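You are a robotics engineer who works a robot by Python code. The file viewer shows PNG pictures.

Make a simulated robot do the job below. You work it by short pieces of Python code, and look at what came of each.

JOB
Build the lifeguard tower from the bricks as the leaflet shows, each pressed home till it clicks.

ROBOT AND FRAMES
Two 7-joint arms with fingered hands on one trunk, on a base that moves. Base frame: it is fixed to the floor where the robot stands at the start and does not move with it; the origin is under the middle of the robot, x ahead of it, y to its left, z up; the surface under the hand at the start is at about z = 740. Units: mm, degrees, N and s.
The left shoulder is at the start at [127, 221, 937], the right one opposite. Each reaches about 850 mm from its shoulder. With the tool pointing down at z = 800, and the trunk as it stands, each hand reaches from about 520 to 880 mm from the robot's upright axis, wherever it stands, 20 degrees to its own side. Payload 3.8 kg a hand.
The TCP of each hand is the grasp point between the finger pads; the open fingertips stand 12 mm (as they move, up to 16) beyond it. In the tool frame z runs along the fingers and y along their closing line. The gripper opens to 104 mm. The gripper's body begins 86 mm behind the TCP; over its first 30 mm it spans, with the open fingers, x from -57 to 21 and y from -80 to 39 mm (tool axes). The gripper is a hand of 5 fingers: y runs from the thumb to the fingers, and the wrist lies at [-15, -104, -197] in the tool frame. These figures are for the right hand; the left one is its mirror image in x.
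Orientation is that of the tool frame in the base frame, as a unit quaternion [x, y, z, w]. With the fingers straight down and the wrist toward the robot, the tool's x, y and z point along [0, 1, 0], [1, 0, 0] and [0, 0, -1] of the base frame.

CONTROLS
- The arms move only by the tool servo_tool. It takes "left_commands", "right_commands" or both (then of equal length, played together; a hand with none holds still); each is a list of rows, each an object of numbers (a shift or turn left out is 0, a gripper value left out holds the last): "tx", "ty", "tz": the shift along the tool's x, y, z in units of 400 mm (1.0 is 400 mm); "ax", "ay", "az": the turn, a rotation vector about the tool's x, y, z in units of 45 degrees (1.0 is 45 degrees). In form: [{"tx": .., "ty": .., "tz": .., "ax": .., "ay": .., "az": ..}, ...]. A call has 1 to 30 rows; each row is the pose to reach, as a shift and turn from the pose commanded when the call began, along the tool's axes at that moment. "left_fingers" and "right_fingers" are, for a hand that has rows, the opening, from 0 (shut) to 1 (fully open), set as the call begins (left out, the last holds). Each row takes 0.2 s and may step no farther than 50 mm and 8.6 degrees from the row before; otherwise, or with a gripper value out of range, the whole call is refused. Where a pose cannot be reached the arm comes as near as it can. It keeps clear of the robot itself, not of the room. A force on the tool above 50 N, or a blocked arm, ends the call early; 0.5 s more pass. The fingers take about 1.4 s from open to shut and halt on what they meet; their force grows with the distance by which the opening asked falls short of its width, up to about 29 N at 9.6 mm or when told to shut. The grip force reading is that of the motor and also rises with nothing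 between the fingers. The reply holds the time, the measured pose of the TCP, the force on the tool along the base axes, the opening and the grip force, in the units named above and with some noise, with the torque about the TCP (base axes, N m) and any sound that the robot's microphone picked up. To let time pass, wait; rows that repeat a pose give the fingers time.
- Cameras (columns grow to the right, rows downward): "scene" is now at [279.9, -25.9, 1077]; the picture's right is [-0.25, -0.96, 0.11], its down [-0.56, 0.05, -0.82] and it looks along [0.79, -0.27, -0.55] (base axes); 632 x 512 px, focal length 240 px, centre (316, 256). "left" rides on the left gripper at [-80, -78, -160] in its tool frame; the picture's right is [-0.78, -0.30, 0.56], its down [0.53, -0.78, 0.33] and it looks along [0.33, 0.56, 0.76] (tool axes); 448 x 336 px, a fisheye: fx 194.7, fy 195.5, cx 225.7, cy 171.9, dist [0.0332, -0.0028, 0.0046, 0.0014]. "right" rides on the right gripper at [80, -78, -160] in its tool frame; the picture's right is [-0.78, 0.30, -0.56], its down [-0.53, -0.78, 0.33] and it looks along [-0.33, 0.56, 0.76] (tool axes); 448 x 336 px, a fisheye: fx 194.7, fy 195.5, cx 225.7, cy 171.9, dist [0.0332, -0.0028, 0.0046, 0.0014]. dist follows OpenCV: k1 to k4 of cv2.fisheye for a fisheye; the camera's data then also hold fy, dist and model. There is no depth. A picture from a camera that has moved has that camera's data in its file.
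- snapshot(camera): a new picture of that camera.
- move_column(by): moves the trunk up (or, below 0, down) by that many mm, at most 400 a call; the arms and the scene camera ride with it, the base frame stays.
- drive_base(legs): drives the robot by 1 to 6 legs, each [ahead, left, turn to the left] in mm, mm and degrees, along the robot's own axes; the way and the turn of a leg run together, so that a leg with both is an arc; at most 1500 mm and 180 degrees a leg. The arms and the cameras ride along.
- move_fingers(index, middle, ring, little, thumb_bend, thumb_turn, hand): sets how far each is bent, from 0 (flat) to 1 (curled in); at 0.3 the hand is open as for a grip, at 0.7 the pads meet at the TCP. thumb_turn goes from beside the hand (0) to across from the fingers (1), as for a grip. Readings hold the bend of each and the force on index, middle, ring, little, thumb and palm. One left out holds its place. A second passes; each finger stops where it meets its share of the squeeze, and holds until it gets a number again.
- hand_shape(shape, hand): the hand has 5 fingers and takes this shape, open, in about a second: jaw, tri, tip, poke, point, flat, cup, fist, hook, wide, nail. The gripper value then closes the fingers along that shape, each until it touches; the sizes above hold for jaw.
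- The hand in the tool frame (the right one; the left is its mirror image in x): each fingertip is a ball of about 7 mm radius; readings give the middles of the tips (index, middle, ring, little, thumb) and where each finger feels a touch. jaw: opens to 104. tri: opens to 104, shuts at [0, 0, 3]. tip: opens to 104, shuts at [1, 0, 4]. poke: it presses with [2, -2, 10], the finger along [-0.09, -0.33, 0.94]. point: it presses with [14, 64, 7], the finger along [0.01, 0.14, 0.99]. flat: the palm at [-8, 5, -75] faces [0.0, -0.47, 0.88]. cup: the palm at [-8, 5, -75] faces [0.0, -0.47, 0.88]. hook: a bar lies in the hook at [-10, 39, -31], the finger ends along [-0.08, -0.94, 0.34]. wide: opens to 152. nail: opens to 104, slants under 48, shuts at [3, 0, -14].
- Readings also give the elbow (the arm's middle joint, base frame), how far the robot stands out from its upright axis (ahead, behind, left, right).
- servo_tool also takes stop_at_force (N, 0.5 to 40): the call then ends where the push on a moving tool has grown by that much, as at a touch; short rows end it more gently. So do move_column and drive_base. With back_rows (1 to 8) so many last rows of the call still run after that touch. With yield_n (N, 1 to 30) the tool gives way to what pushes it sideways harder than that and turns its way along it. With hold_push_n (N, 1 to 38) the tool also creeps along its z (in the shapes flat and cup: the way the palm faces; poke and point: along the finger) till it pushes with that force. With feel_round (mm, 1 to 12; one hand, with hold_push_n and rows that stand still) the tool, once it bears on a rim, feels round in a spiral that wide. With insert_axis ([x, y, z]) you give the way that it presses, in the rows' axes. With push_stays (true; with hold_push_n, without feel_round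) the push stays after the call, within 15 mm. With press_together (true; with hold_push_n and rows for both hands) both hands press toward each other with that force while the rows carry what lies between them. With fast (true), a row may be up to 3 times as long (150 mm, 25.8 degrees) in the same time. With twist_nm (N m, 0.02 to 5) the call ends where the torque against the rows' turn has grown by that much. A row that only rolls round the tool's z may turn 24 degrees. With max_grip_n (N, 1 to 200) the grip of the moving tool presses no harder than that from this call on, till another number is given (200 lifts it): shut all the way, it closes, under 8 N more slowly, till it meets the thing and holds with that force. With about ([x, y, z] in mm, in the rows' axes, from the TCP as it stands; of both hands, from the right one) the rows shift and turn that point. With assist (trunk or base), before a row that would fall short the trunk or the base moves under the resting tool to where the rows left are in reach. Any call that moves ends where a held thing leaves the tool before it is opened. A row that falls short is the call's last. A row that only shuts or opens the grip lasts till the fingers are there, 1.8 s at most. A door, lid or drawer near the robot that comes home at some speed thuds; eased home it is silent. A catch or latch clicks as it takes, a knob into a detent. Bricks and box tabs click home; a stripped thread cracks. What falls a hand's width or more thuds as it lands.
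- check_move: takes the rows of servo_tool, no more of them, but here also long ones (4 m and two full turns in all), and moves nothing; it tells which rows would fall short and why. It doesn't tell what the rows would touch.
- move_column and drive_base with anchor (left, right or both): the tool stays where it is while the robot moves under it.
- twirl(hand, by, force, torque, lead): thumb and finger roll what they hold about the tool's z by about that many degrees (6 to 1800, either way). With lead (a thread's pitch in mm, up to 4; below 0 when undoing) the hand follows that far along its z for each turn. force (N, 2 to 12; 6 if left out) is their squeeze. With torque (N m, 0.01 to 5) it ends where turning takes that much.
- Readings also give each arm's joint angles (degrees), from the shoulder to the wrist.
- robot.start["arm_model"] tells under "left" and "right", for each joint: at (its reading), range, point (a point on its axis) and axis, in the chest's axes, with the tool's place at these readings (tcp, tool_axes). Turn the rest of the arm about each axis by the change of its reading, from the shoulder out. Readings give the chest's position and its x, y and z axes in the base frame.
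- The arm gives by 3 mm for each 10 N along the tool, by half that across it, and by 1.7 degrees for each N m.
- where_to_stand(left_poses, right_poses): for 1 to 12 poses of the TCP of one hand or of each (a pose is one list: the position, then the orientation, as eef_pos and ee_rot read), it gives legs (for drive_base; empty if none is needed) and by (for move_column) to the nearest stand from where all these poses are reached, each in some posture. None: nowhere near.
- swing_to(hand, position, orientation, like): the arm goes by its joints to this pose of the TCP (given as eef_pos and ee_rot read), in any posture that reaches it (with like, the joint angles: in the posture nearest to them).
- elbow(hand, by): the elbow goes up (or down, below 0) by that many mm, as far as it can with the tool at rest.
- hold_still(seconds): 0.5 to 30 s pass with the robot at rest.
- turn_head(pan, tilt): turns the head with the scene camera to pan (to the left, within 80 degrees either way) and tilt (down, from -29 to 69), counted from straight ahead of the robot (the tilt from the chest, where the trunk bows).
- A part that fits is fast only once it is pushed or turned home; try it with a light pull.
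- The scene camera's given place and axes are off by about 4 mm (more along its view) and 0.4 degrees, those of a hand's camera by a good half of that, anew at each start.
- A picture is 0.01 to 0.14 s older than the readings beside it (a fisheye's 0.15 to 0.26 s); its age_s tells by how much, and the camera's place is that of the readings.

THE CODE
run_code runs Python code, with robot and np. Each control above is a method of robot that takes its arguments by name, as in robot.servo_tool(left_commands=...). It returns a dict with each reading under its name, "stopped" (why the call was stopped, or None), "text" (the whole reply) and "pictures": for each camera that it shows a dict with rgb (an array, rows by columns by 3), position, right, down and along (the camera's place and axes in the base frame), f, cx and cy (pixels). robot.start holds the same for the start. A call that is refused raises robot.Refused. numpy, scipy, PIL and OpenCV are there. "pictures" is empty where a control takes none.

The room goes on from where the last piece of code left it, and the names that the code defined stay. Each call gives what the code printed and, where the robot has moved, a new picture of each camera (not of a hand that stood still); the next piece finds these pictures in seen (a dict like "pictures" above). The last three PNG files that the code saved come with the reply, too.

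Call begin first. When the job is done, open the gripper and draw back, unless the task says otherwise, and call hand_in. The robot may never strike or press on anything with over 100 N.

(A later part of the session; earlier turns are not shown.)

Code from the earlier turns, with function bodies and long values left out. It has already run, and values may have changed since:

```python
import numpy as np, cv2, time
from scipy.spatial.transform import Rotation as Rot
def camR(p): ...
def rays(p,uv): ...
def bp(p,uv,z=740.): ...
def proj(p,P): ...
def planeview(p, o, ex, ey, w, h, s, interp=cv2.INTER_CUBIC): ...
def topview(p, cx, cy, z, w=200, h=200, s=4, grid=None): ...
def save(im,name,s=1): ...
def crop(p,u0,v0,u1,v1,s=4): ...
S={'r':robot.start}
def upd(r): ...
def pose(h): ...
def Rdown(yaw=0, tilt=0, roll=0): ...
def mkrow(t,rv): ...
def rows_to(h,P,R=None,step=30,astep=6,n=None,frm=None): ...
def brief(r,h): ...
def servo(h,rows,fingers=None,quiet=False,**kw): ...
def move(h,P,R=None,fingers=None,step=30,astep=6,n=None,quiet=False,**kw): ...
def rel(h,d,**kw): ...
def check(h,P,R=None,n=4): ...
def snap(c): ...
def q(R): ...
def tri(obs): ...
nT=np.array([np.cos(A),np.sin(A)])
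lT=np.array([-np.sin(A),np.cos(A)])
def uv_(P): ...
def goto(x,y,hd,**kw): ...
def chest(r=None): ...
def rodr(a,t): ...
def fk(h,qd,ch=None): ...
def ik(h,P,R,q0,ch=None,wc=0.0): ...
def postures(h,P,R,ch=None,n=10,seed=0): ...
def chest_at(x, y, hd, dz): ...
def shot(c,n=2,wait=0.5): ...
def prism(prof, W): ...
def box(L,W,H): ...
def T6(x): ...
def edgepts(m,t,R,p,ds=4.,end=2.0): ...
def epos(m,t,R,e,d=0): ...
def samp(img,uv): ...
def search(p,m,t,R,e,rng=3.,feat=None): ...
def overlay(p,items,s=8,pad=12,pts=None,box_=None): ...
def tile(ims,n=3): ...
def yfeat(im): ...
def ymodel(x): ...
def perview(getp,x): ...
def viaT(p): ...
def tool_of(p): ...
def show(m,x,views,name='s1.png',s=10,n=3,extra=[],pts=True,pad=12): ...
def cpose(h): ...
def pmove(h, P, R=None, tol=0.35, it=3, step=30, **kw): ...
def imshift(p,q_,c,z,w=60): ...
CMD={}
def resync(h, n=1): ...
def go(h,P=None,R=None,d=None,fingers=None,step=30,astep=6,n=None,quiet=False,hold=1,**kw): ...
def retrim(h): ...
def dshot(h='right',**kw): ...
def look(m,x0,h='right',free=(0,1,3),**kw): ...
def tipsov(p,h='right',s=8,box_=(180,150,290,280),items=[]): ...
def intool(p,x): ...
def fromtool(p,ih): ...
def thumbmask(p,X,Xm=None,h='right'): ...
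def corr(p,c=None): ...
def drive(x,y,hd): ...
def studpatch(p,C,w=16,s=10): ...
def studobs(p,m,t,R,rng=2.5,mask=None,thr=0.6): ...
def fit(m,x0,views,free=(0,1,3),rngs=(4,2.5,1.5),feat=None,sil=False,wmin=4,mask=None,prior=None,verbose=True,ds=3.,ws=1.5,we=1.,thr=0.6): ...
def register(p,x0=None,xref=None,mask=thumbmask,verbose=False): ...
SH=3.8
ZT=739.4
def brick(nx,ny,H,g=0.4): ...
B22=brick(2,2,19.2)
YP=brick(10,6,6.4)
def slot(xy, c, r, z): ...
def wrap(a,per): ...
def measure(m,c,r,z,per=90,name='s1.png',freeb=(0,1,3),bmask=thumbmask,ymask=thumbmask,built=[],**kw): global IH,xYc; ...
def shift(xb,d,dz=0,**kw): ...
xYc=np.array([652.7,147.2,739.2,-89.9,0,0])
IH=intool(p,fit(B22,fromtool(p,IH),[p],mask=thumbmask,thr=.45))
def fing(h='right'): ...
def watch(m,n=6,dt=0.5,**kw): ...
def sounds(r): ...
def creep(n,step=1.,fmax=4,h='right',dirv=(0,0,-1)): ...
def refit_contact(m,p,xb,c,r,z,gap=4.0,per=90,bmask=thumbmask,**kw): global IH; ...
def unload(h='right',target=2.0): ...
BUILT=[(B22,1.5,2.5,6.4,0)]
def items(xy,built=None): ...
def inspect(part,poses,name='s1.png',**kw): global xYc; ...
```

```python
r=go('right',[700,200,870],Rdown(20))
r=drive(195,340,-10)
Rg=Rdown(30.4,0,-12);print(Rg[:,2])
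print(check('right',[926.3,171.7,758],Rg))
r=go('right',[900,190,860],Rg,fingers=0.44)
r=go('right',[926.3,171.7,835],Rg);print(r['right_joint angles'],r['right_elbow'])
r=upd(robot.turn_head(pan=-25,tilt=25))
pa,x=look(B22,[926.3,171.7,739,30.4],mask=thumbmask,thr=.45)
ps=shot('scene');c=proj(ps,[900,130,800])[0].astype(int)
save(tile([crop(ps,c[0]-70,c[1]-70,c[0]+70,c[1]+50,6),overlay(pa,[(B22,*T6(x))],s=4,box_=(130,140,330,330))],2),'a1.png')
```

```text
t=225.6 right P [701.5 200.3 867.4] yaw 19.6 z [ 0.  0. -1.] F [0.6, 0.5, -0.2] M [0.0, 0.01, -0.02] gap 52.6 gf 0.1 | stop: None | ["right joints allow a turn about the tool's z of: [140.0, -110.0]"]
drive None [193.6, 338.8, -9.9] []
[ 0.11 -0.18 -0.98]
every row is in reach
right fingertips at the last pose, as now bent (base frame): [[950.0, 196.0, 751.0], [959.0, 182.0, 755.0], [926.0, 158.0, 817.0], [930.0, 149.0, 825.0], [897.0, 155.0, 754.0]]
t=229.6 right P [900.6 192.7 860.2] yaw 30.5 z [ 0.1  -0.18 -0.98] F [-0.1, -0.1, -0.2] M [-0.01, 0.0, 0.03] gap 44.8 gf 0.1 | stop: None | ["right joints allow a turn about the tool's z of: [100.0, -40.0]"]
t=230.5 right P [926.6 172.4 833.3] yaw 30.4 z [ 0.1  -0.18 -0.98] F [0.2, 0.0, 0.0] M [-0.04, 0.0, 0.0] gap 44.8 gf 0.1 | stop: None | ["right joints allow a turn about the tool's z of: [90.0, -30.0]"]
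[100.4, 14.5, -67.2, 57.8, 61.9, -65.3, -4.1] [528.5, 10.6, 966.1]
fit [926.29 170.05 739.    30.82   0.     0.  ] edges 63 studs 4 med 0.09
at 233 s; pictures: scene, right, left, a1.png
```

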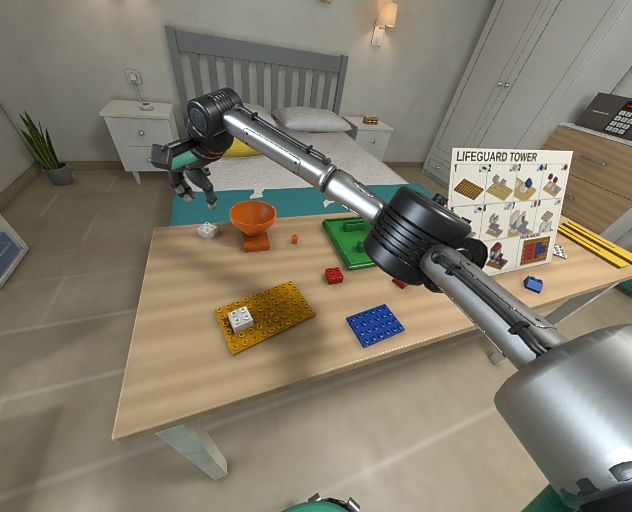

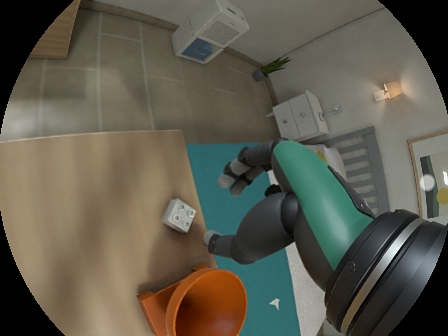

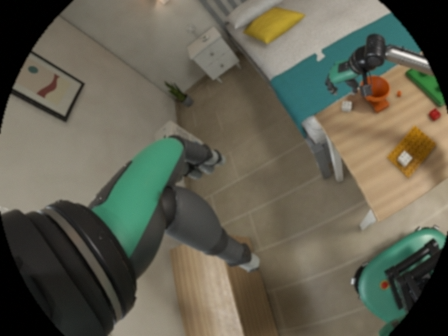

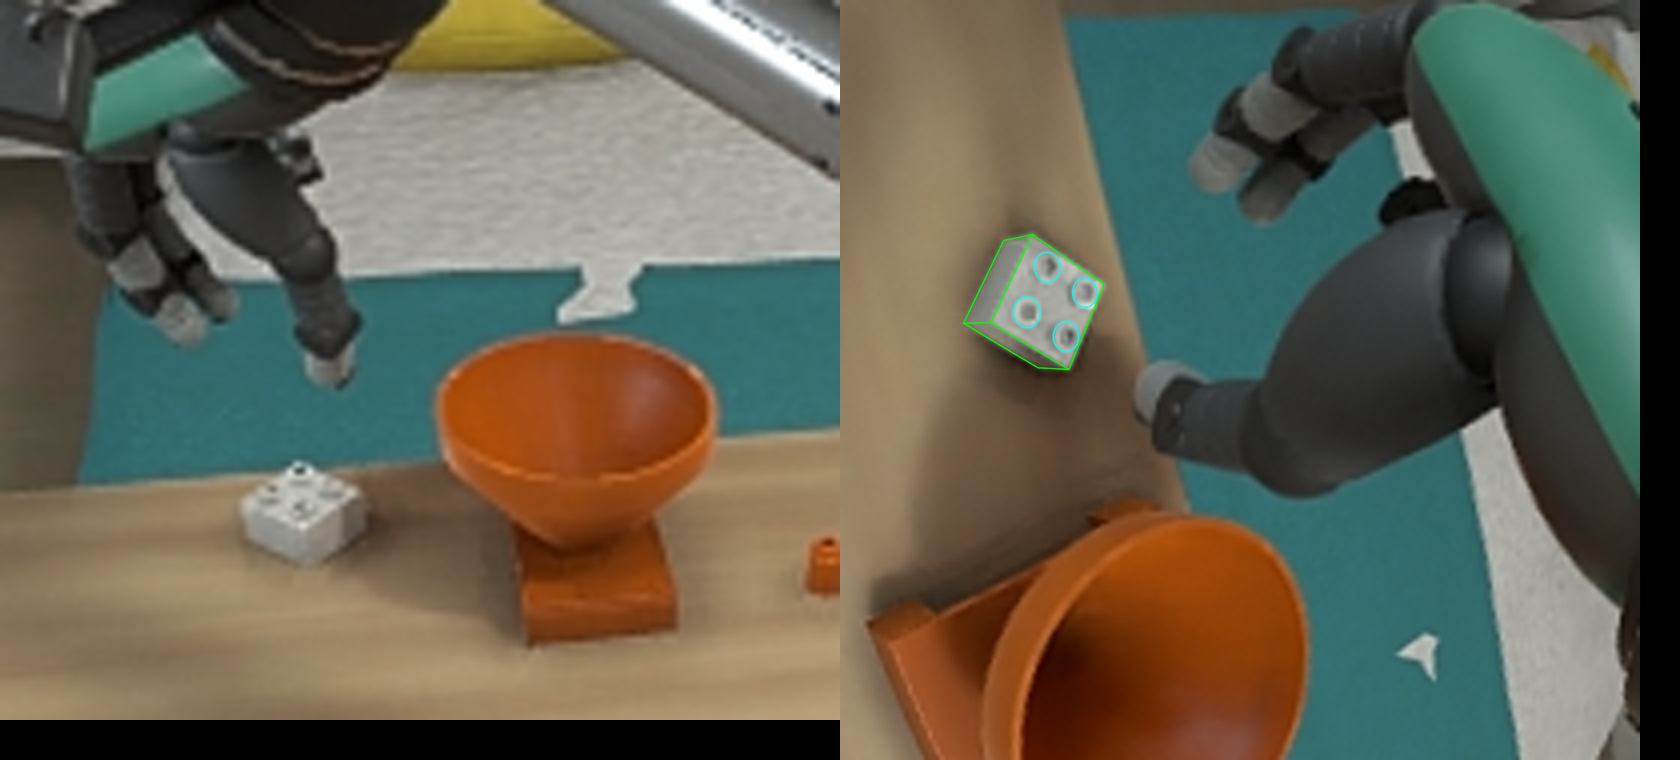

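```python
r=go('right',[926.3,170.5,800],Rdown(30.6),step=12);print(retrim('right'))
pa,x=look(B22,x,mask=thumbmask,thr=.45)
ps1=shot('scene')
r=go('right',[x[0],x[1],778],Rdown(x[3]),step=8)
pa,x=look(B22,x,mask=thumbmask,thr=.45);print(pa['dn'])
ps2=shot('scene')
save(tile([crop(ps_,c[0]-70,c[1]-70,c[0]+70,c[1]+50,6) for ps_ in (ps1,ps2)],2),'a2.png')
```

```text
t=233.7 right P [924.8 170.9 797.8] yaw 30.5 z [-0.  0. -1.] F [-0.5, 0.7, 0.5] M [0.0, 0.02, -0.05] gap 44.8 gf 0.0 | stop: None | ["right joints allow a turn about the tool's z of: [80.0, -20.0]"]
[-0.12  0.76 -0.74]
fit [927.62 170.22 739.    31.23   0.     0.  ] edges 53 studs 3 med 0.07
t=235.7 right P [927.2 169.4 776.9] yaw 31.0 z [ 0.  0. -1.] F [-0.5, 0.0, -0.4] M [-0.03, -0.01, 0.02] gap 44.8 gf 0.1 | stop: None | ["right joints allow a turn about the tool's z of: [90.0, -20.0]"]
fit [926.93 170.08 739.    30.82   0.     0.  ] edges 55 studs 4 med 0.09
[ 0.83 -0.68 -0.18]
at 237 s; pictures: scene, right, a2.png
```

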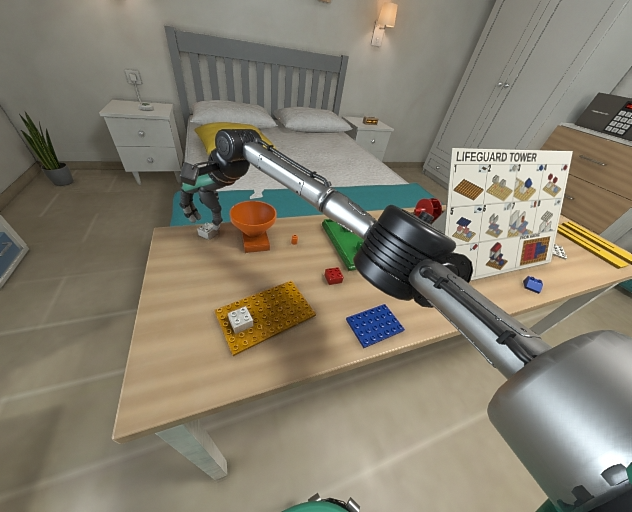

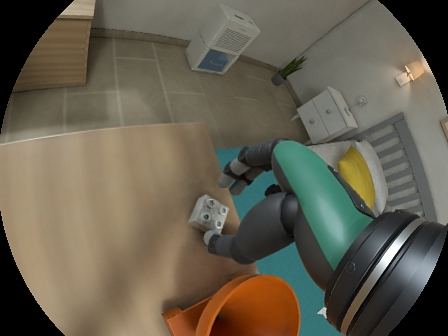

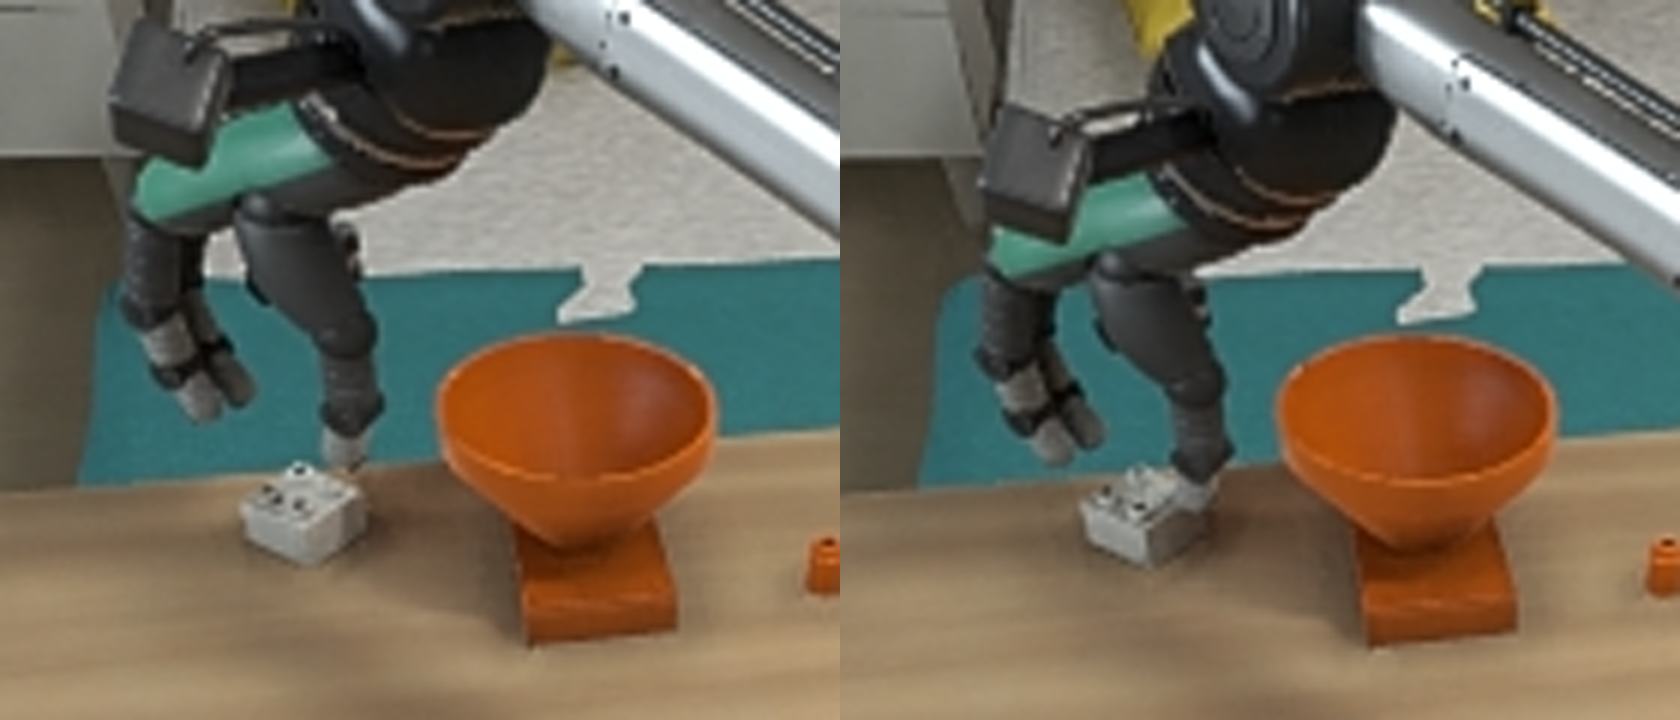

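```python
def grip(m,x,z=759,force=10,yawoff=0,off=(0,0),per=90,name='a1.png',**kw):
    global IH
    def tgt(x):
        R=Rdown(x[3]+yawoff); return np.r_[x[:2],z]-R@[off[0],off[1],0],R
    r=go('right',*tgt(x),step=7,quiet=True)
    pb,x=look(m,x,mask=thumbmask,thr=.45,rngs=(2.5,1.5),**kw)
    P,R=tgt(x)
    if np.linalg.norm(P-CMD['right'][0])>0.7: r=go('right',P,R,quiet=True)
    r=go('right',fingers=0.0,max_grip_n=force,hold=3);fing()
    pc,x2=look(m,x,mask=thumbmask,thr=.45,rngs=(2.5,1.5),**kw); IH=intool(pc,x2); print('in hand',IH[0])
    x3=fit(m,x2,[pc],free=range(6),mask=thumbmask,thr=.45,rngs=(2,1.5),**kw);print('free',intool(pc,x3)[0])
    save(tile([overlay(pb,[(m,*T6(x))],s=6,pad=25),overlay(pc,[(m,*T6(x2))],s=6,pad=25)],2),name)
    return x2
x2=grip(B22,x,z=759)
r=go('right',d=[0,0,30],step=10)
r=go('right',[880,200,870],Rdown(25))
r=go('right',[780,180,870],Rdown(10))
r=drive(80,320,-5)
def hover(c,r_,z,up,yawoff=0):
    # bring the held part to 'up' mm over its seat; keeps the yaw of the part nearest to the present one
    tg=slot(xYc,c,r_,z); tg[2]=ZT+z+up; P,R=CMD['right']; Rp=R@IH[1]; yaw=np.degrees(np.arctan2(Rp[1,0],Rp[0,0]))
    return tg,yaw
def goheld(pos,yaw,**kw):
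    Rp=Rot.from_euler('z',yaw,degrees=True).as_matrix(); R=Rp@IH[1].T
    return go('right',np.array(pos)-R@IH[0],R,**kw)
tg=slot(xYc,5.5,2.5,6.4)
r=goheld([tg[0],tg[1],ZT+60],0);r=goheld([tg[0],tg[1],ZT+6.4+14],0,step=12);print(retrim('right'))
xYc[2]=739
p,xb,d=measure(B22,5.5,2.5,6.4,name='a2.png')
```

```text
fit [926.14 170.13 739.    30.52   0.     0.  ] edges 53 studs 4 med 0.11
t=240.5 right P [924.1 170.6 760.5] yaw 30.5 z [ 0.  0. -1.] F [-0.2, -0.5, -0.9] M [0.0, 0.01, 0.02] gap 27.6 gf 10.4 | stop: None | ["right joints allow a turn about the tool's z of: [80.0, -20.0]"]
gap 27.6 gf 10.4 tips [[7.8, 20.1, 4.4], [-9.5, 19.9, 3.9], [0.2, -21.9, 3.0]] ff [4.6, 4.2, 0.0, 0.0, 8.9, 0.1] touch [[7.3, 14.7, 3.4], [-8.8, 14.3, 3.5], None, None, [-0.7, -17.3, 3.2]]
fit [926.2  169.21 739.    29.99   0.     0.  ] edges 40 studs 3 med 0.24
in hand [-0.79 -0.44 20.  ]
fit [927.51 168.88 736.18  30.07   2.31   2.18] edges 40 studs 3 med 0.16
free [-1.74  0.51 22.82]
t=242.0 right P [925.8 169.8 789.2] yaw 30.4 z [ 0.  0. -1.] F [0.4, -0.6, -0.5] M [-0.01, 0.01, 0.0] gap 27.6 gf 9.8 | stop: None | ["right joints allow a turn about the tool's z of: [80.0, -20.0]"]
t=243.4 right P [878.9 199.9 867.1] yaw 25.0 z [-0.01 -0.   -1.  ] F [-0.3, 0.4, -0.6] M [-0.01, 0.02, -0.01] gap 27.6 gf 9.9 | stop: None | ["right joints allow a turn about the tool's z of: [100.0, -50.0]"]
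t=244.9 right P [779.5 178.1 868.5] yaw 10.2 z [ 0. -0. -1.] F [0.7, -0.3, -0.2] M [0.0, -0.01, 0.0] gap 27.6 gf 9.6 | stop: None | ["right joints allow a turn about the tool's z of: [140.0, -120.0]"]
drive None [80.9, 323.1, -5.6] []
t=248.4 right P [653.5 130.  818.3] yaw 0.5 z [ 0.   -0.01 -1.  ] F [0.0, -0.7, -0.5] M [-0.01, 0.02, -0.03] gap 27.2 gf 9.7 | stop: None | ["right joints allow a turn about the tool's z of: [150.0, -200.0]"]
t=249.7 right P [654.9 129.8 778.6] yaw 0.5 z [ 0.   -0.01 -1.  ] F [-0.1, -0.7, -0.2] M [-0.04, 0.01, 0.02] gap 27.0 gf 10.1 | stop: None | ["right joints allow a turn about the tool's z of: [130.0, -200.0]"]
[ 1.1  -0.52 -0.57]
fit [649.99 146.77 739.32 -90.27   0.     0.  ] edges 0 studs 28 med 0.11
   studs 3 target-held [ -2.32   0.36 -13.5    0.04] tilt [-0.08  0.12] in hand [ 0.06 -0.86 20.  ]
   edges 41 target-held [ -2.67   0.85 -13.5   -0.14] tilt [-0.08  0.12] in hand [-0.44 -0.51 20.  ]
   both 44 target-held [ -2.51   0.72 -13.5   -0.09] tilt [-0.08  0.12] in hand [-0.31 -0.67 20.  ]
at 250 s; pictures: scene, right, left, a1.png, a2.png
```

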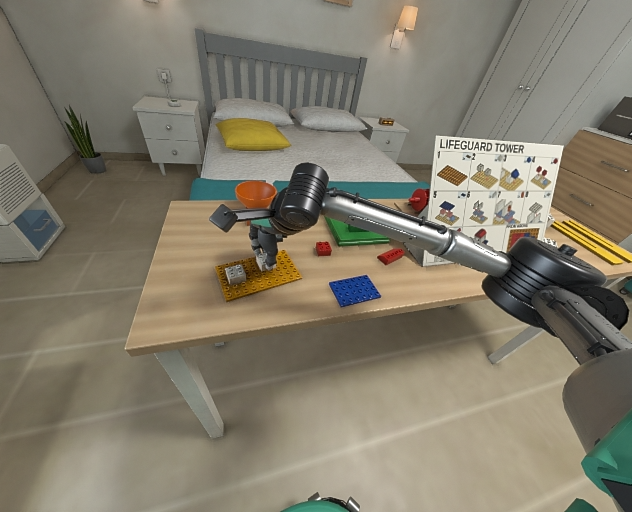

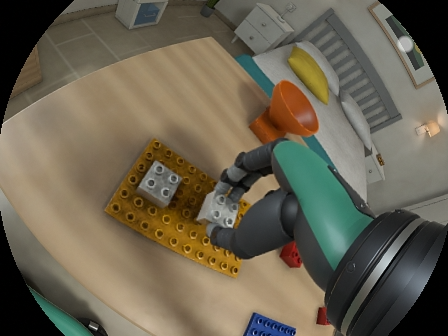

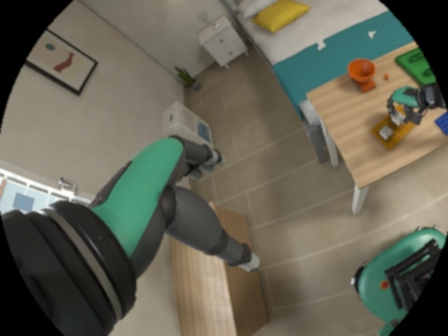

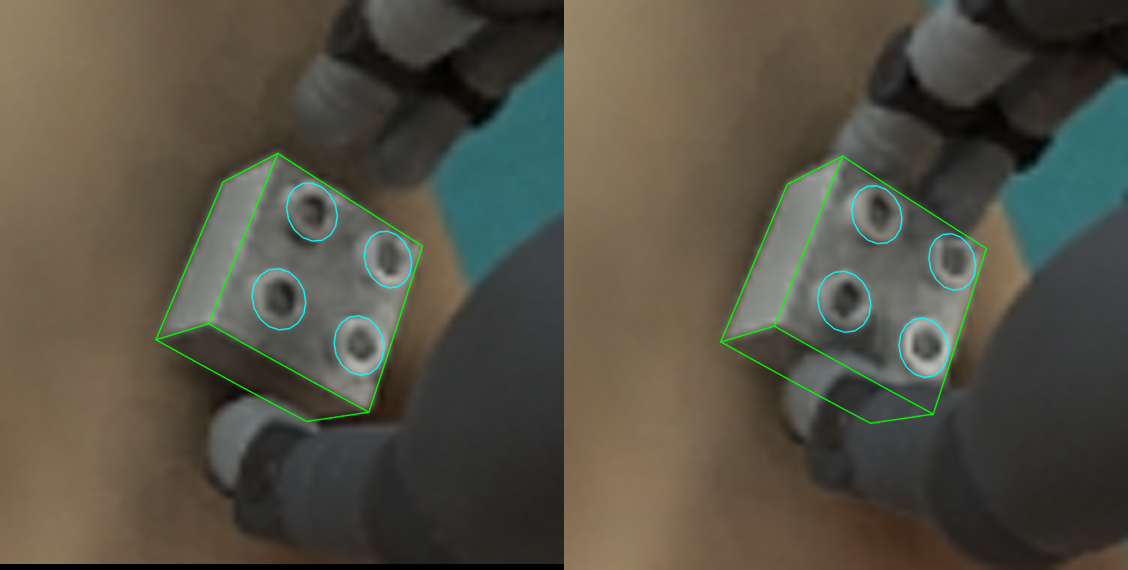

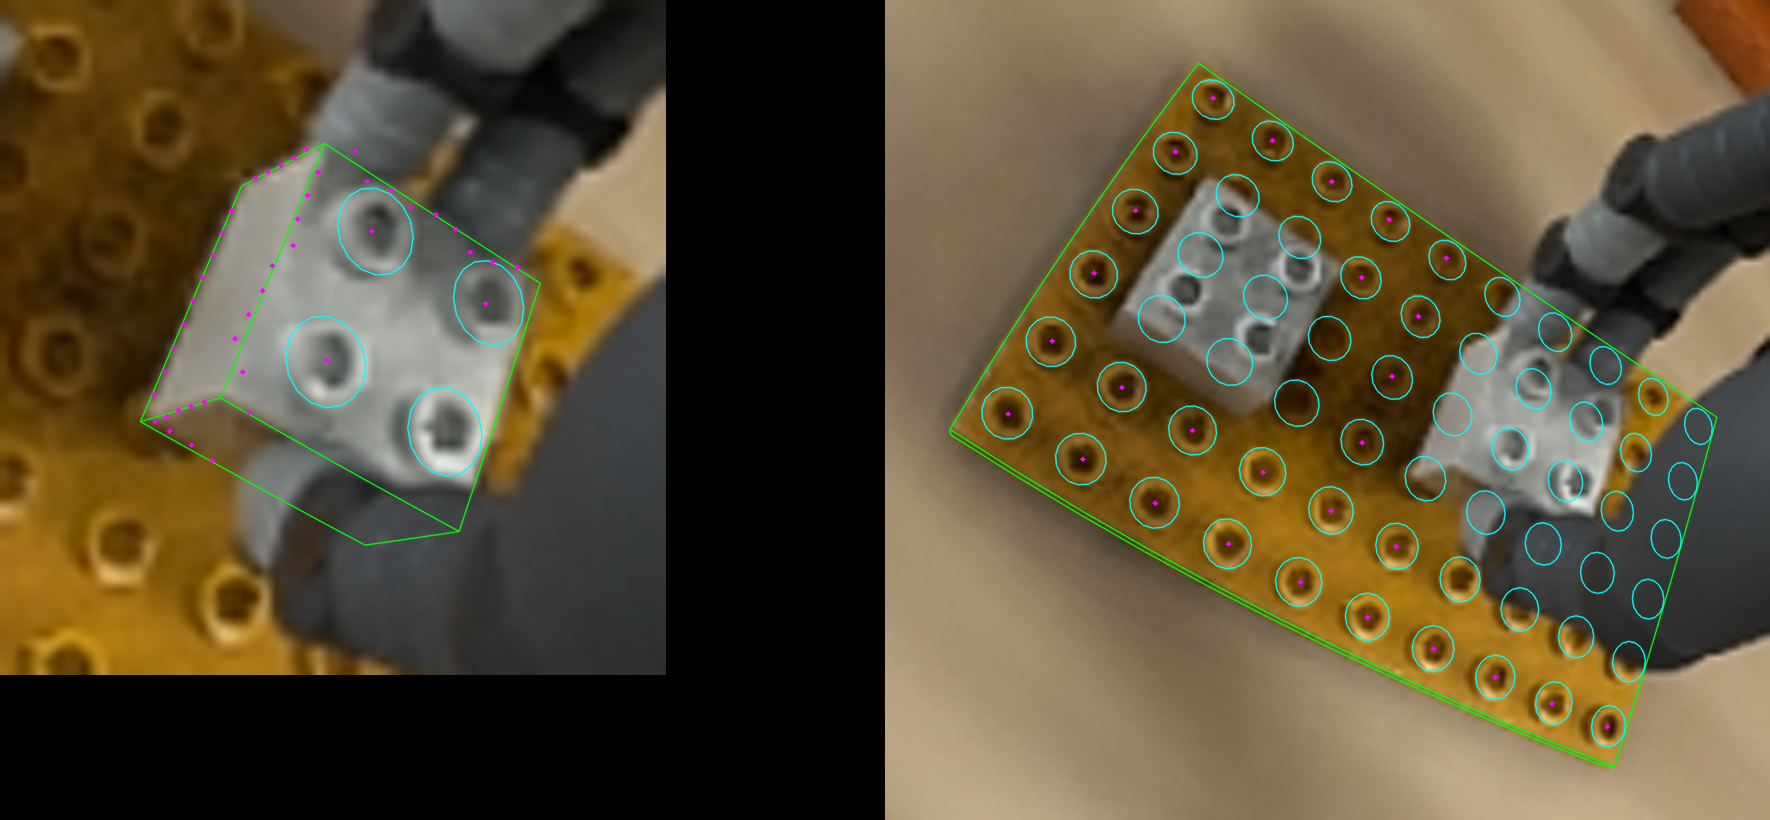

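```python
def setz(zt):
    # move the in-hand estimate along the camera's ray to the tool height zt
    global IH
    c=np.array([79.5,-74.1,-156.9]); t=IH[0]; top=t-[0,0,15]; IH=(c+(top-c)*(zt-15-c[2])/(top[2]-c[2])+[0,0,15],IH[1])
def align(m,c,r_,z,gap=6.5,tol=0.35,n=5,**kw):
    for i in range(n):
        p,xb,d=measure(m,c,r_,z,**kw)
        dz=d[2]+gap
        if np.hypot(d[0],d[1])<tol and abs(d[3])<(0.7 if np.ptp(m['V'],axis=0).max()<40 else 0.4) and abs(dz)<1.2: break
        k=1 if np.hypot(d[0],d[1])>1.5 else .8
        shift(xb,d*[k,k,0,k],dz=dz if abs(dz)>=1.2 else 0,quiet=True,step=8)
    return p,xb,d
setz(22.2)
p,xb,d=align(B22,5.5,2.5,6.4,name='a1.png')
r=creep(10,fmax=5)
p,xb,d=measure(B22,5.5,2.5,6.4,name='a2.png')
```

```text
fit [650.03 146.72 739.23 -90.27   0.     0.  ] edges 0 studs 27 med 0.11
   studs 4 target-held [ -3.52   1.57 -11.4   -0.79] tilt [-0.07  0.12] in hand [-1.21  0.37 22.2 ]
   edges 41 target-held [ -3.67   1.59 -11.4   -0.73] tilt [-0.07  0.12] in hand [-1.23  0.52 22.2 ]
   both 46 target-held [ -3.55   1.58 -11.4   -0.68] tilt [-0.07  0.12] in hand [-1.22  0.4  22.2 ]
fit [651.4  146.6  739.71 -90.42   0.     0.  ] edges 0 studs 22 med 0.09
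   studs 4 target-held [ 1.38 -0.15 -6.02 -0.66] tilt [-0.13  0.13] in hand [-1.16  0.35 22.2 ]
   edges 42 target-held [ 1.21 -0.15 -6.02 -0.36] tilt [-0.13  0.13] in hand [-1.16  0.53 22.2 ]
   both 45 target-held [ 1.34 -0.16 -6.02 -0.41] tilt [-0.13  0.13] in hand [-1.15  0.4  22.2 ]
fit [651.27 146.38 739.47 -90.4    0.     0.  ] edges 0 studs 22 med 0.11
   studs 4 target-held [ 0.18 -0.23 -6.25 -0.28] tilt [-0.14  0.04] in hand [-1.16  0.33 22.2 ]
   edges 42 target-held [-0.05 -0.19 -6.25  0.11] tilt [-0.14  0.04] in hand [-1.2   0.56 22.2 ]
   both 45 target-held [ 0.12 -0.23 -6.25  0.02] tilt [-0.14  0.04] in hand [-1.17  0.39 22.2 ]
  z 773.3 meas 772.6 F [-0.22  0.3   0.15] M [0.05, 0.02, -0.03] gap 27.1 []
  z 772.3 meas 771.4 F [ 0.51 -0.09 -0.11] M [0.0, 0.01, 0.03] gap 27.1 []
  z 771.3 meas 771.5 F [-0.05 -0.45 -0.01] M [0.04, -0.03, -0.01] gap 26.8 []
  z 770.3 meas 770.4 F [0.39 0.   0.02] M [0.01, -0.02, 0.0] gap 26.7 []
  z 769.3 meas 768.9 F [-0.05 -0.09 -0.3 ] M [0.0, 0.0, 0.01] gap 26.9 []
  z 768.3 meas 768.6 F [-0.21  0.09  1.91] M [-0.03, 0.0, 0.03] gap 26.9 []
  z 767.3 meas 768.4 F [ 0.78 -0.51  2.6 ] M [-0.01, 0.04, 0.0] gap 27.0 []
  z 766.3 meas 768.3 F [1.5  0.26 3.71] M [0.0, 0.02, -0.02] gap 27.9 []
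  z 765.3 meas 768.1 F [2.4  0.42 5.5 ] M [0.03, -0.04, 0.05] gap 28.2 []
fit [651.33 146.7  736.35 -90.34   0.     0.  ] edges 0 studs 24 med 0.11
   studs 3 target-held [-1.05  0.85 -0.38  0.42] tilt [-0.09 -0.21] in hand [-1.94  1.53 22.21]
   edges 38 target-held [-1.14  1.03 -0.38 -0.37] tilt [-0.09 -0.21] in hand [-2.12  1.63 22.21]
   both 41 target-held [-1.05  0.92 -0.38  0.04] tilt [-0.09 -0.21] in hand [-2.01  1.54 22.21]
at 260 s; pictures: scene, right, a1.png, a2.png
```

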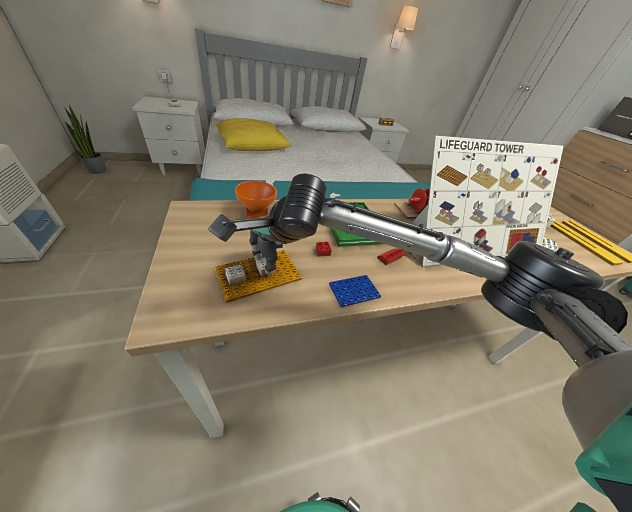

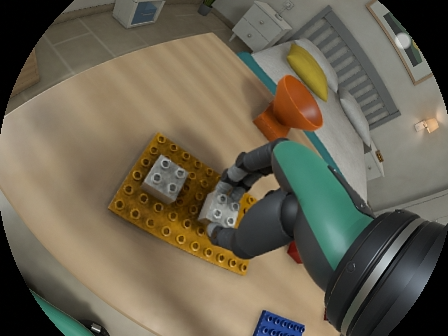

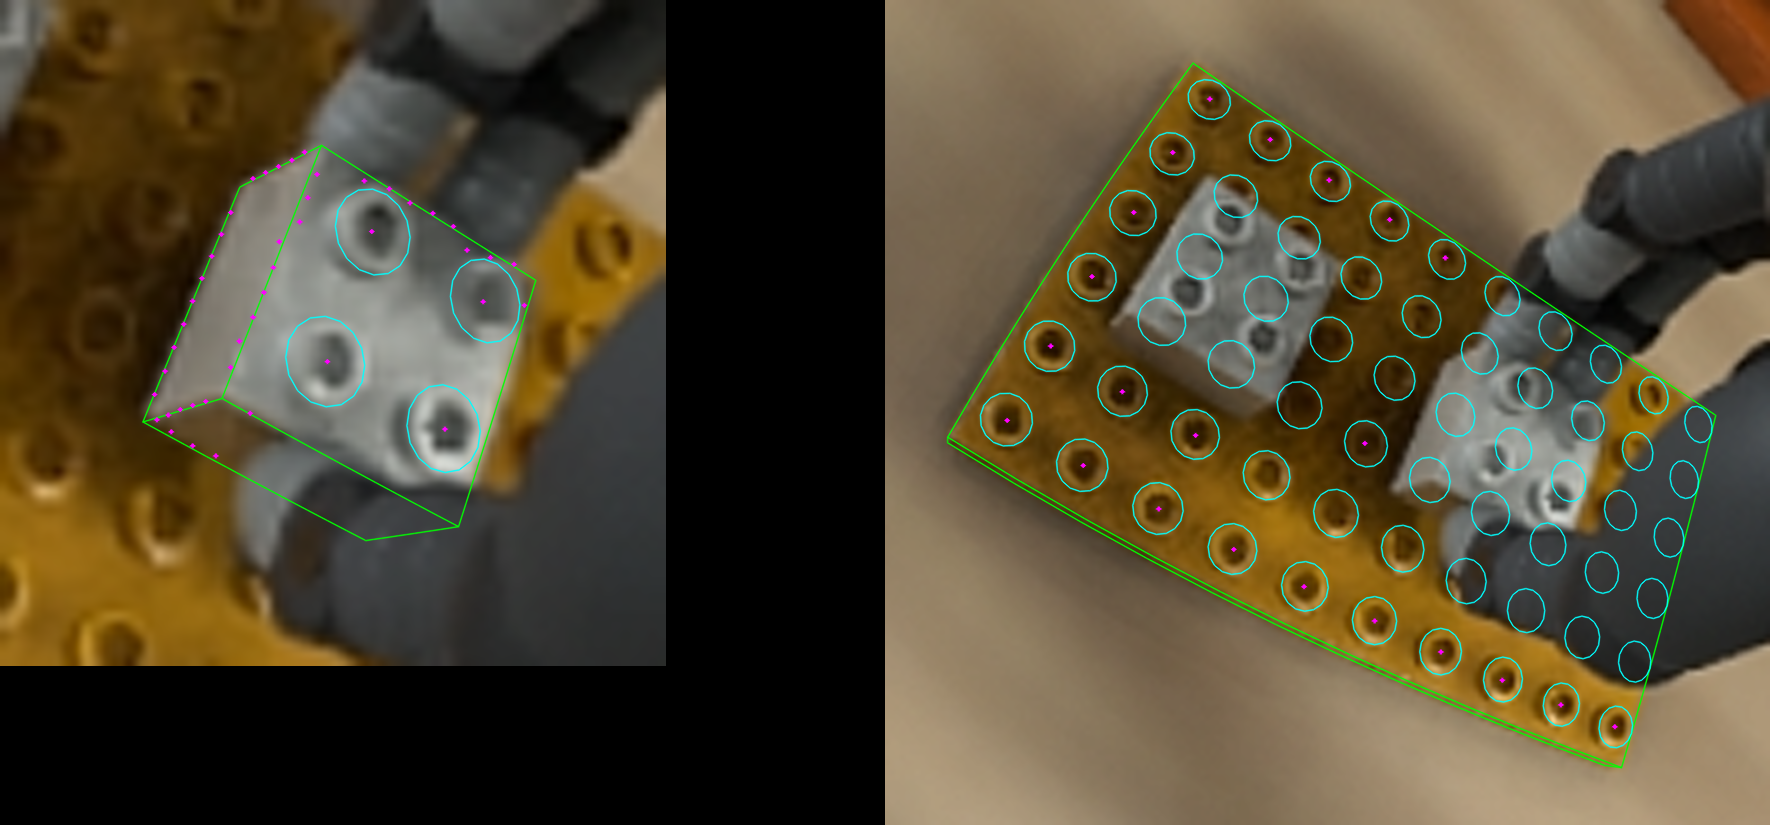

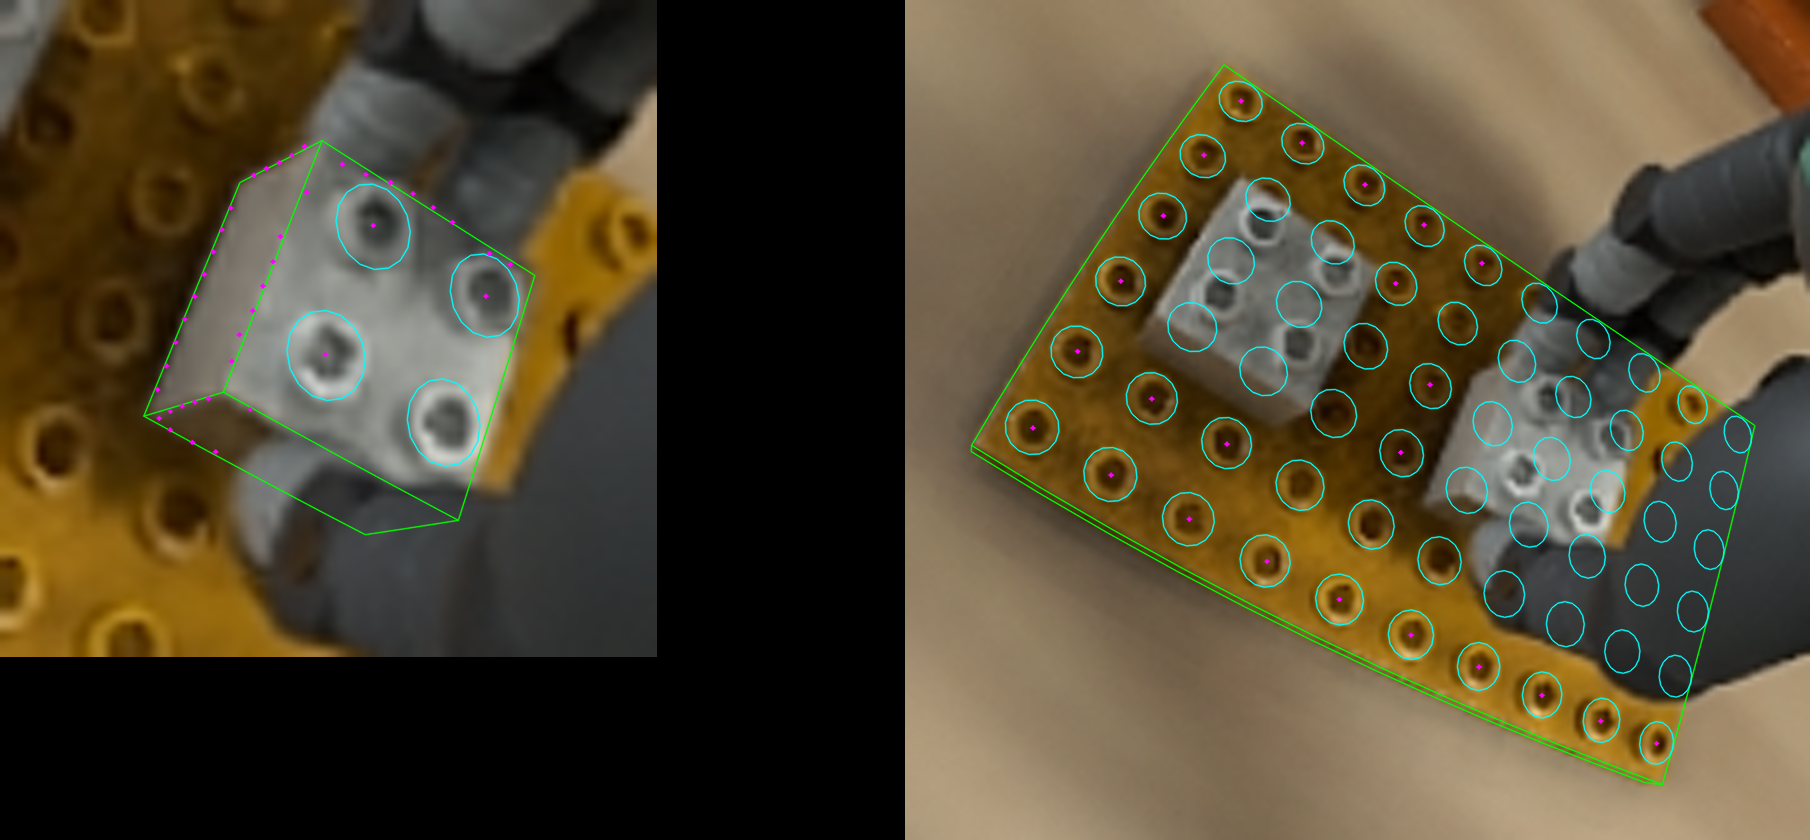

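```python
def press(n=16,fmax=22,step=1.2,h='right',extra=2):
    clicks=0;after=0
    for i in range(n):
        r=go(h,d=[0,0,-step],quiet=True,hold=2); F=np.array(r.get(h+'_mean force',r[h+'_contact_force'])); sd=sounds(r)
        print('  z %.1f'%CMD[h][0][2],'meas %.1f'%pose(h)[0][2],'F',F,'M',r[h+'_moment'],'gap',r[h+'_finger_gap'],sd)
        if any('click' in s_ for s_ in sd): clicks+=1
        if clicks: after+=1
        if F[2]>fmax or r['stopped'] or np.hypot(F[0],F[1])>9 or after>extra: break
    return clicks
r=go('right',fingers=0.0,max_grip_n=17,hold=2)
k=press(fmax=20)
p,xb,d=measure(B22,5.5,2.5,6.4,name='a2.png')
if k:
    unload(); go('right',fingers=0.5,hold=2); go('right',d=[0,0,45],step=12)
    BUILT.append((B22,5.5,2.5,6.4,0))
    vs=inspect(BUILT[-1],[([700,60,810],Rdown(0)),([590,70,805],Rdown(0)),([720,180,815],Rdown(40))],name='a1.png')
```

```text
t=260.7 right P [651.2 131.5 767.9] yaw -0.5 z [ 0. -0. -1.] F [-0.3, -0.8, 5.4] M [-0.02, -0.02, -0.02] gap 26.6 gf 16.5 | stop: None | ["right joints allow a turn about the tool's z of: [130.0, -200.0]"]
  z 764.1 meas 767.8 F [0.19 0.47 6.87] M [-0.01, 0.01, 0.02] gap 26.6 []
  z 762.9 meas 767.1 F [-0.67 -0.87  8.86] M [-0.02, -0.01, -0.01] gap 26.6 []
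  z 761.7 meas 766.8 F [ 0.67 -1.16  8.71] M [0.0, 0.0, 0.04] gap 26.6 []
  z 760.5 meas 766.7 F [-0.51 -0.38  8.95] M [-0.05, -0.03, 0.02] gap 26.6 []
  z 759.3 meas 765.0 F [-0.09 -0.02  9.58] M [-0.04, 0.03, -0.01] gap 26.6 []
  z 758.1 meas 764.6 F [-0.27 -0.56 11.37] M [-0.04, 0.01, 0.0] gap 26.6 []
  z 756.9 meas 764.2 F [-0.56 -0.62 13.68] M [-0.01, 0.0, -0.01] gap 26.7 ['heard: click']
  z 755.7 meas 764.2 F [-0.19 -0.02 13.93] M [0.02, -0.01, 0.02] gap 26.4 []
  z 754.5 meas 764.1 F [ 1.33 -0.28 15.78] M [0.07, -0.02, 0.0] gap 26.4 []
fit [650.92 146.53 729.58 -90.31   0.     0.  ] edges 0 studs 23 med 0.11
   studs 2 target-held [-2.04  1.36  3.64 -2.27] tilt [ 0.01 -0.53] in hand [-2.65  2.01 22.21]
   edges 38 target-held [-1.76  1.49  3.64 -1.13] tilt [ 0.01 -0.53] in hand [-2.78  1.73 22.21]
   both 40 target-held [-1.89  1.46  3.64 -1.42] tilt [ 0.01 -0.53] in hand [-2.75  1.86 22.21]
unloaded [-0.4   0.28  2.75] []
t=271.3 right P [650.4 130.2 763.7] yaw -0.5 z [-0.   -0.01 -1.  ] F [0.0, -0.2, -0.4] M [-0.02, 0.01, 0.0] gap 52.1 gf 0.1 | stop: None | ["right joints allow a turn about the tool's z of: [130.0, -200.0]"]
t=272.8 right P [651.  130.9 807.7] yaw -0.6 z [-0. -0. -1.] F [0.1, 1.6, 0.8] M [0.01, 0.01, -0.01] gap 52.1 gf 0.0 | stop: None | ["right joints allow a turn about the tool's z of: [140.0, -200.0]"]
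fit [648.17 143.68 739.93 -90.31   0.     0.  ] edges 0 studs 51 med 0.09
fit [648.23 127.64 746.19 -90.91   0.     0.  ] edges 0 studs 12 med 0.07
   studs off [ 0.15 -0.04 -0.13 -0.6 ]
fit [648.35 127.59 746.52 -90.04   0.     0.  ] edges 138 studs 0 med 0.12
   edges off [ 0.27 -0.1   0.2   0.26]
at 280 s; pictures: scene, right, a2.png
```

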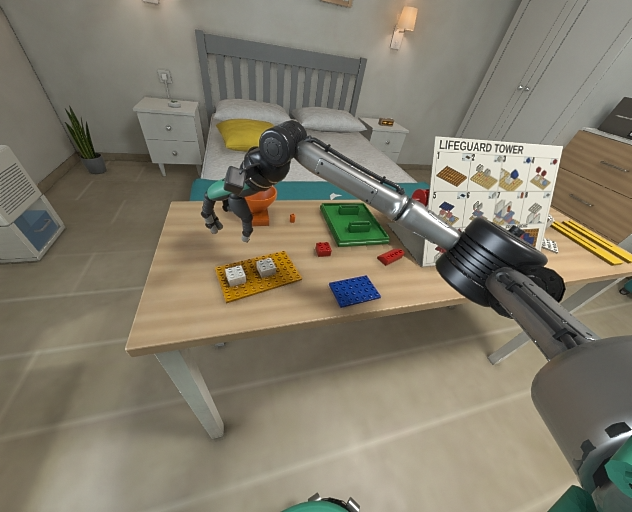

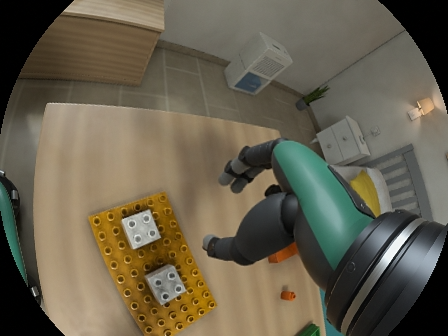

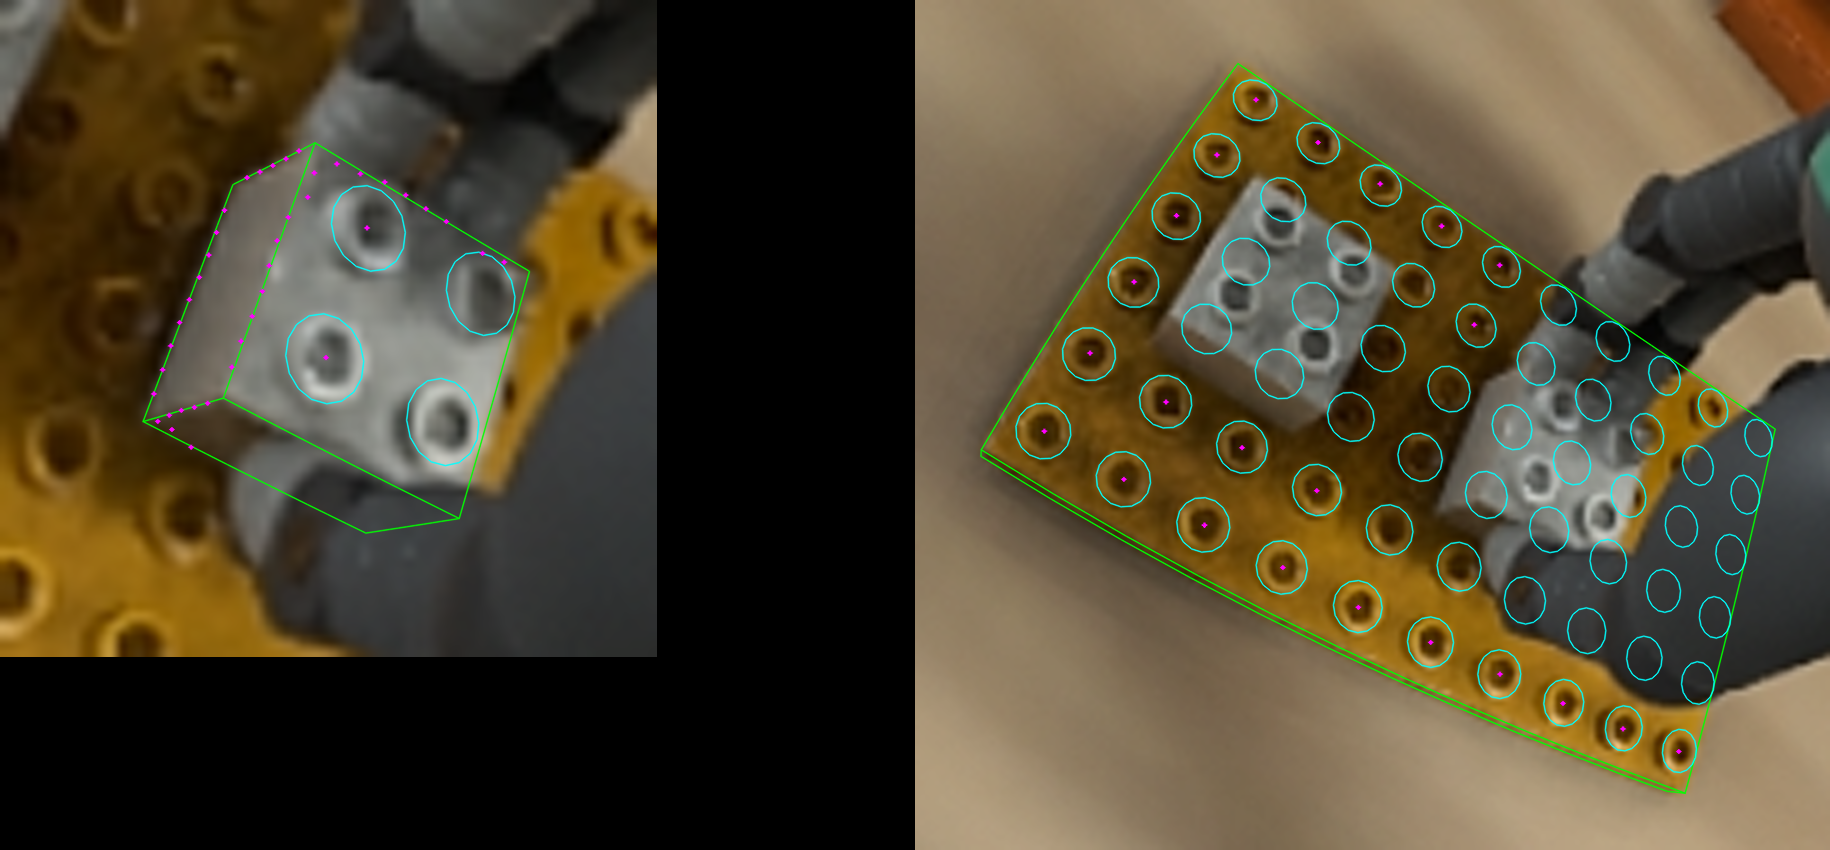

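```python
_save0=save
def save(im,name,s=1):
    s=min(s,1900/max(im.shape[:2])); _save0(im,name,s)
def xy_(u,v): return u*nT+v*lT
def slope(ny,lip=3.2,g=0.4):
    a=16-g/2; m=prism([(-a,0),(a,0),(a,lip),(0,19.2),(-a,19.2)],ny*16-g); m['studs']=[(-8,(j-(ny-1)/2)*16,19.2+SH) for j in range(ny)]; return m
S22=slope(2);S24=slope(4)
r=go('right',[600,130,900],Rdown(0))
print('180 at plate:',check('right',[650,100,800],Rdown(178),n=8))
r=upd(robot.hand_shape(shape='tip',hand='right'))
r=drive(*xy_(-90,300),-14)
r=drive(*xy_(-90,-230),-14)
r=upd(robot.turn_head(pan=-5,tilt=25))
r=go('right',[398,-490,840],Rdown(10),fingers=0.55)
pa=dshot();save(topview(corr(pa),400,-470,750,w=160,h=160,s=5,grid=20),'a1.png')
```

```text
t=281.6 right P [600.8 130.7 900.3] yaw 0.0 z [ 0. -0. -1.] F [0.0, -0.3, -0.2] M [-0.04, 0.02, -0.04] gap 52.1 gf 0.0 | stop: None | ["right joints allow a turn about the tool's z of: [140.0, -200.0]"]
180 at plate: every row is in reach
right fingertips at the last pose, as now bent (base frame): [[616.0, 93.0, 795.0], [616.0, 109.0, 796.0], [657.0, 125.0, 856.0], [658.0, 135.0, 862.0], [683.0, 99.0, 796.0]]
drive None [-14.1, 312.8, -14.0] []
drive stopped in leg 1: the robot was blocked (the scanner: something stands in the base's way); the commanded pose is now the measured one [-129.9, -160.7, -13.3] ['stops so far: 1', "stopped in leg 1: the robot was blocked (the scanner: something stands in the base's way); the commanded pose is now the measured one"]
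t=295.0 right P [ 395.2 -490.   838.9] yaw 9.8 z [ 0.  0. -1.] F [-0.1, -1.1, 1.4] M [-0.01, 0.0, 0.02] gap 61.6 gf 0.5 | stop: None | ["right joints allow a turn about the tool's z of: [160.0, -170.0]", 'stops so far: 1']
at 295 s; pictures: scene, right, left, a1.png
```

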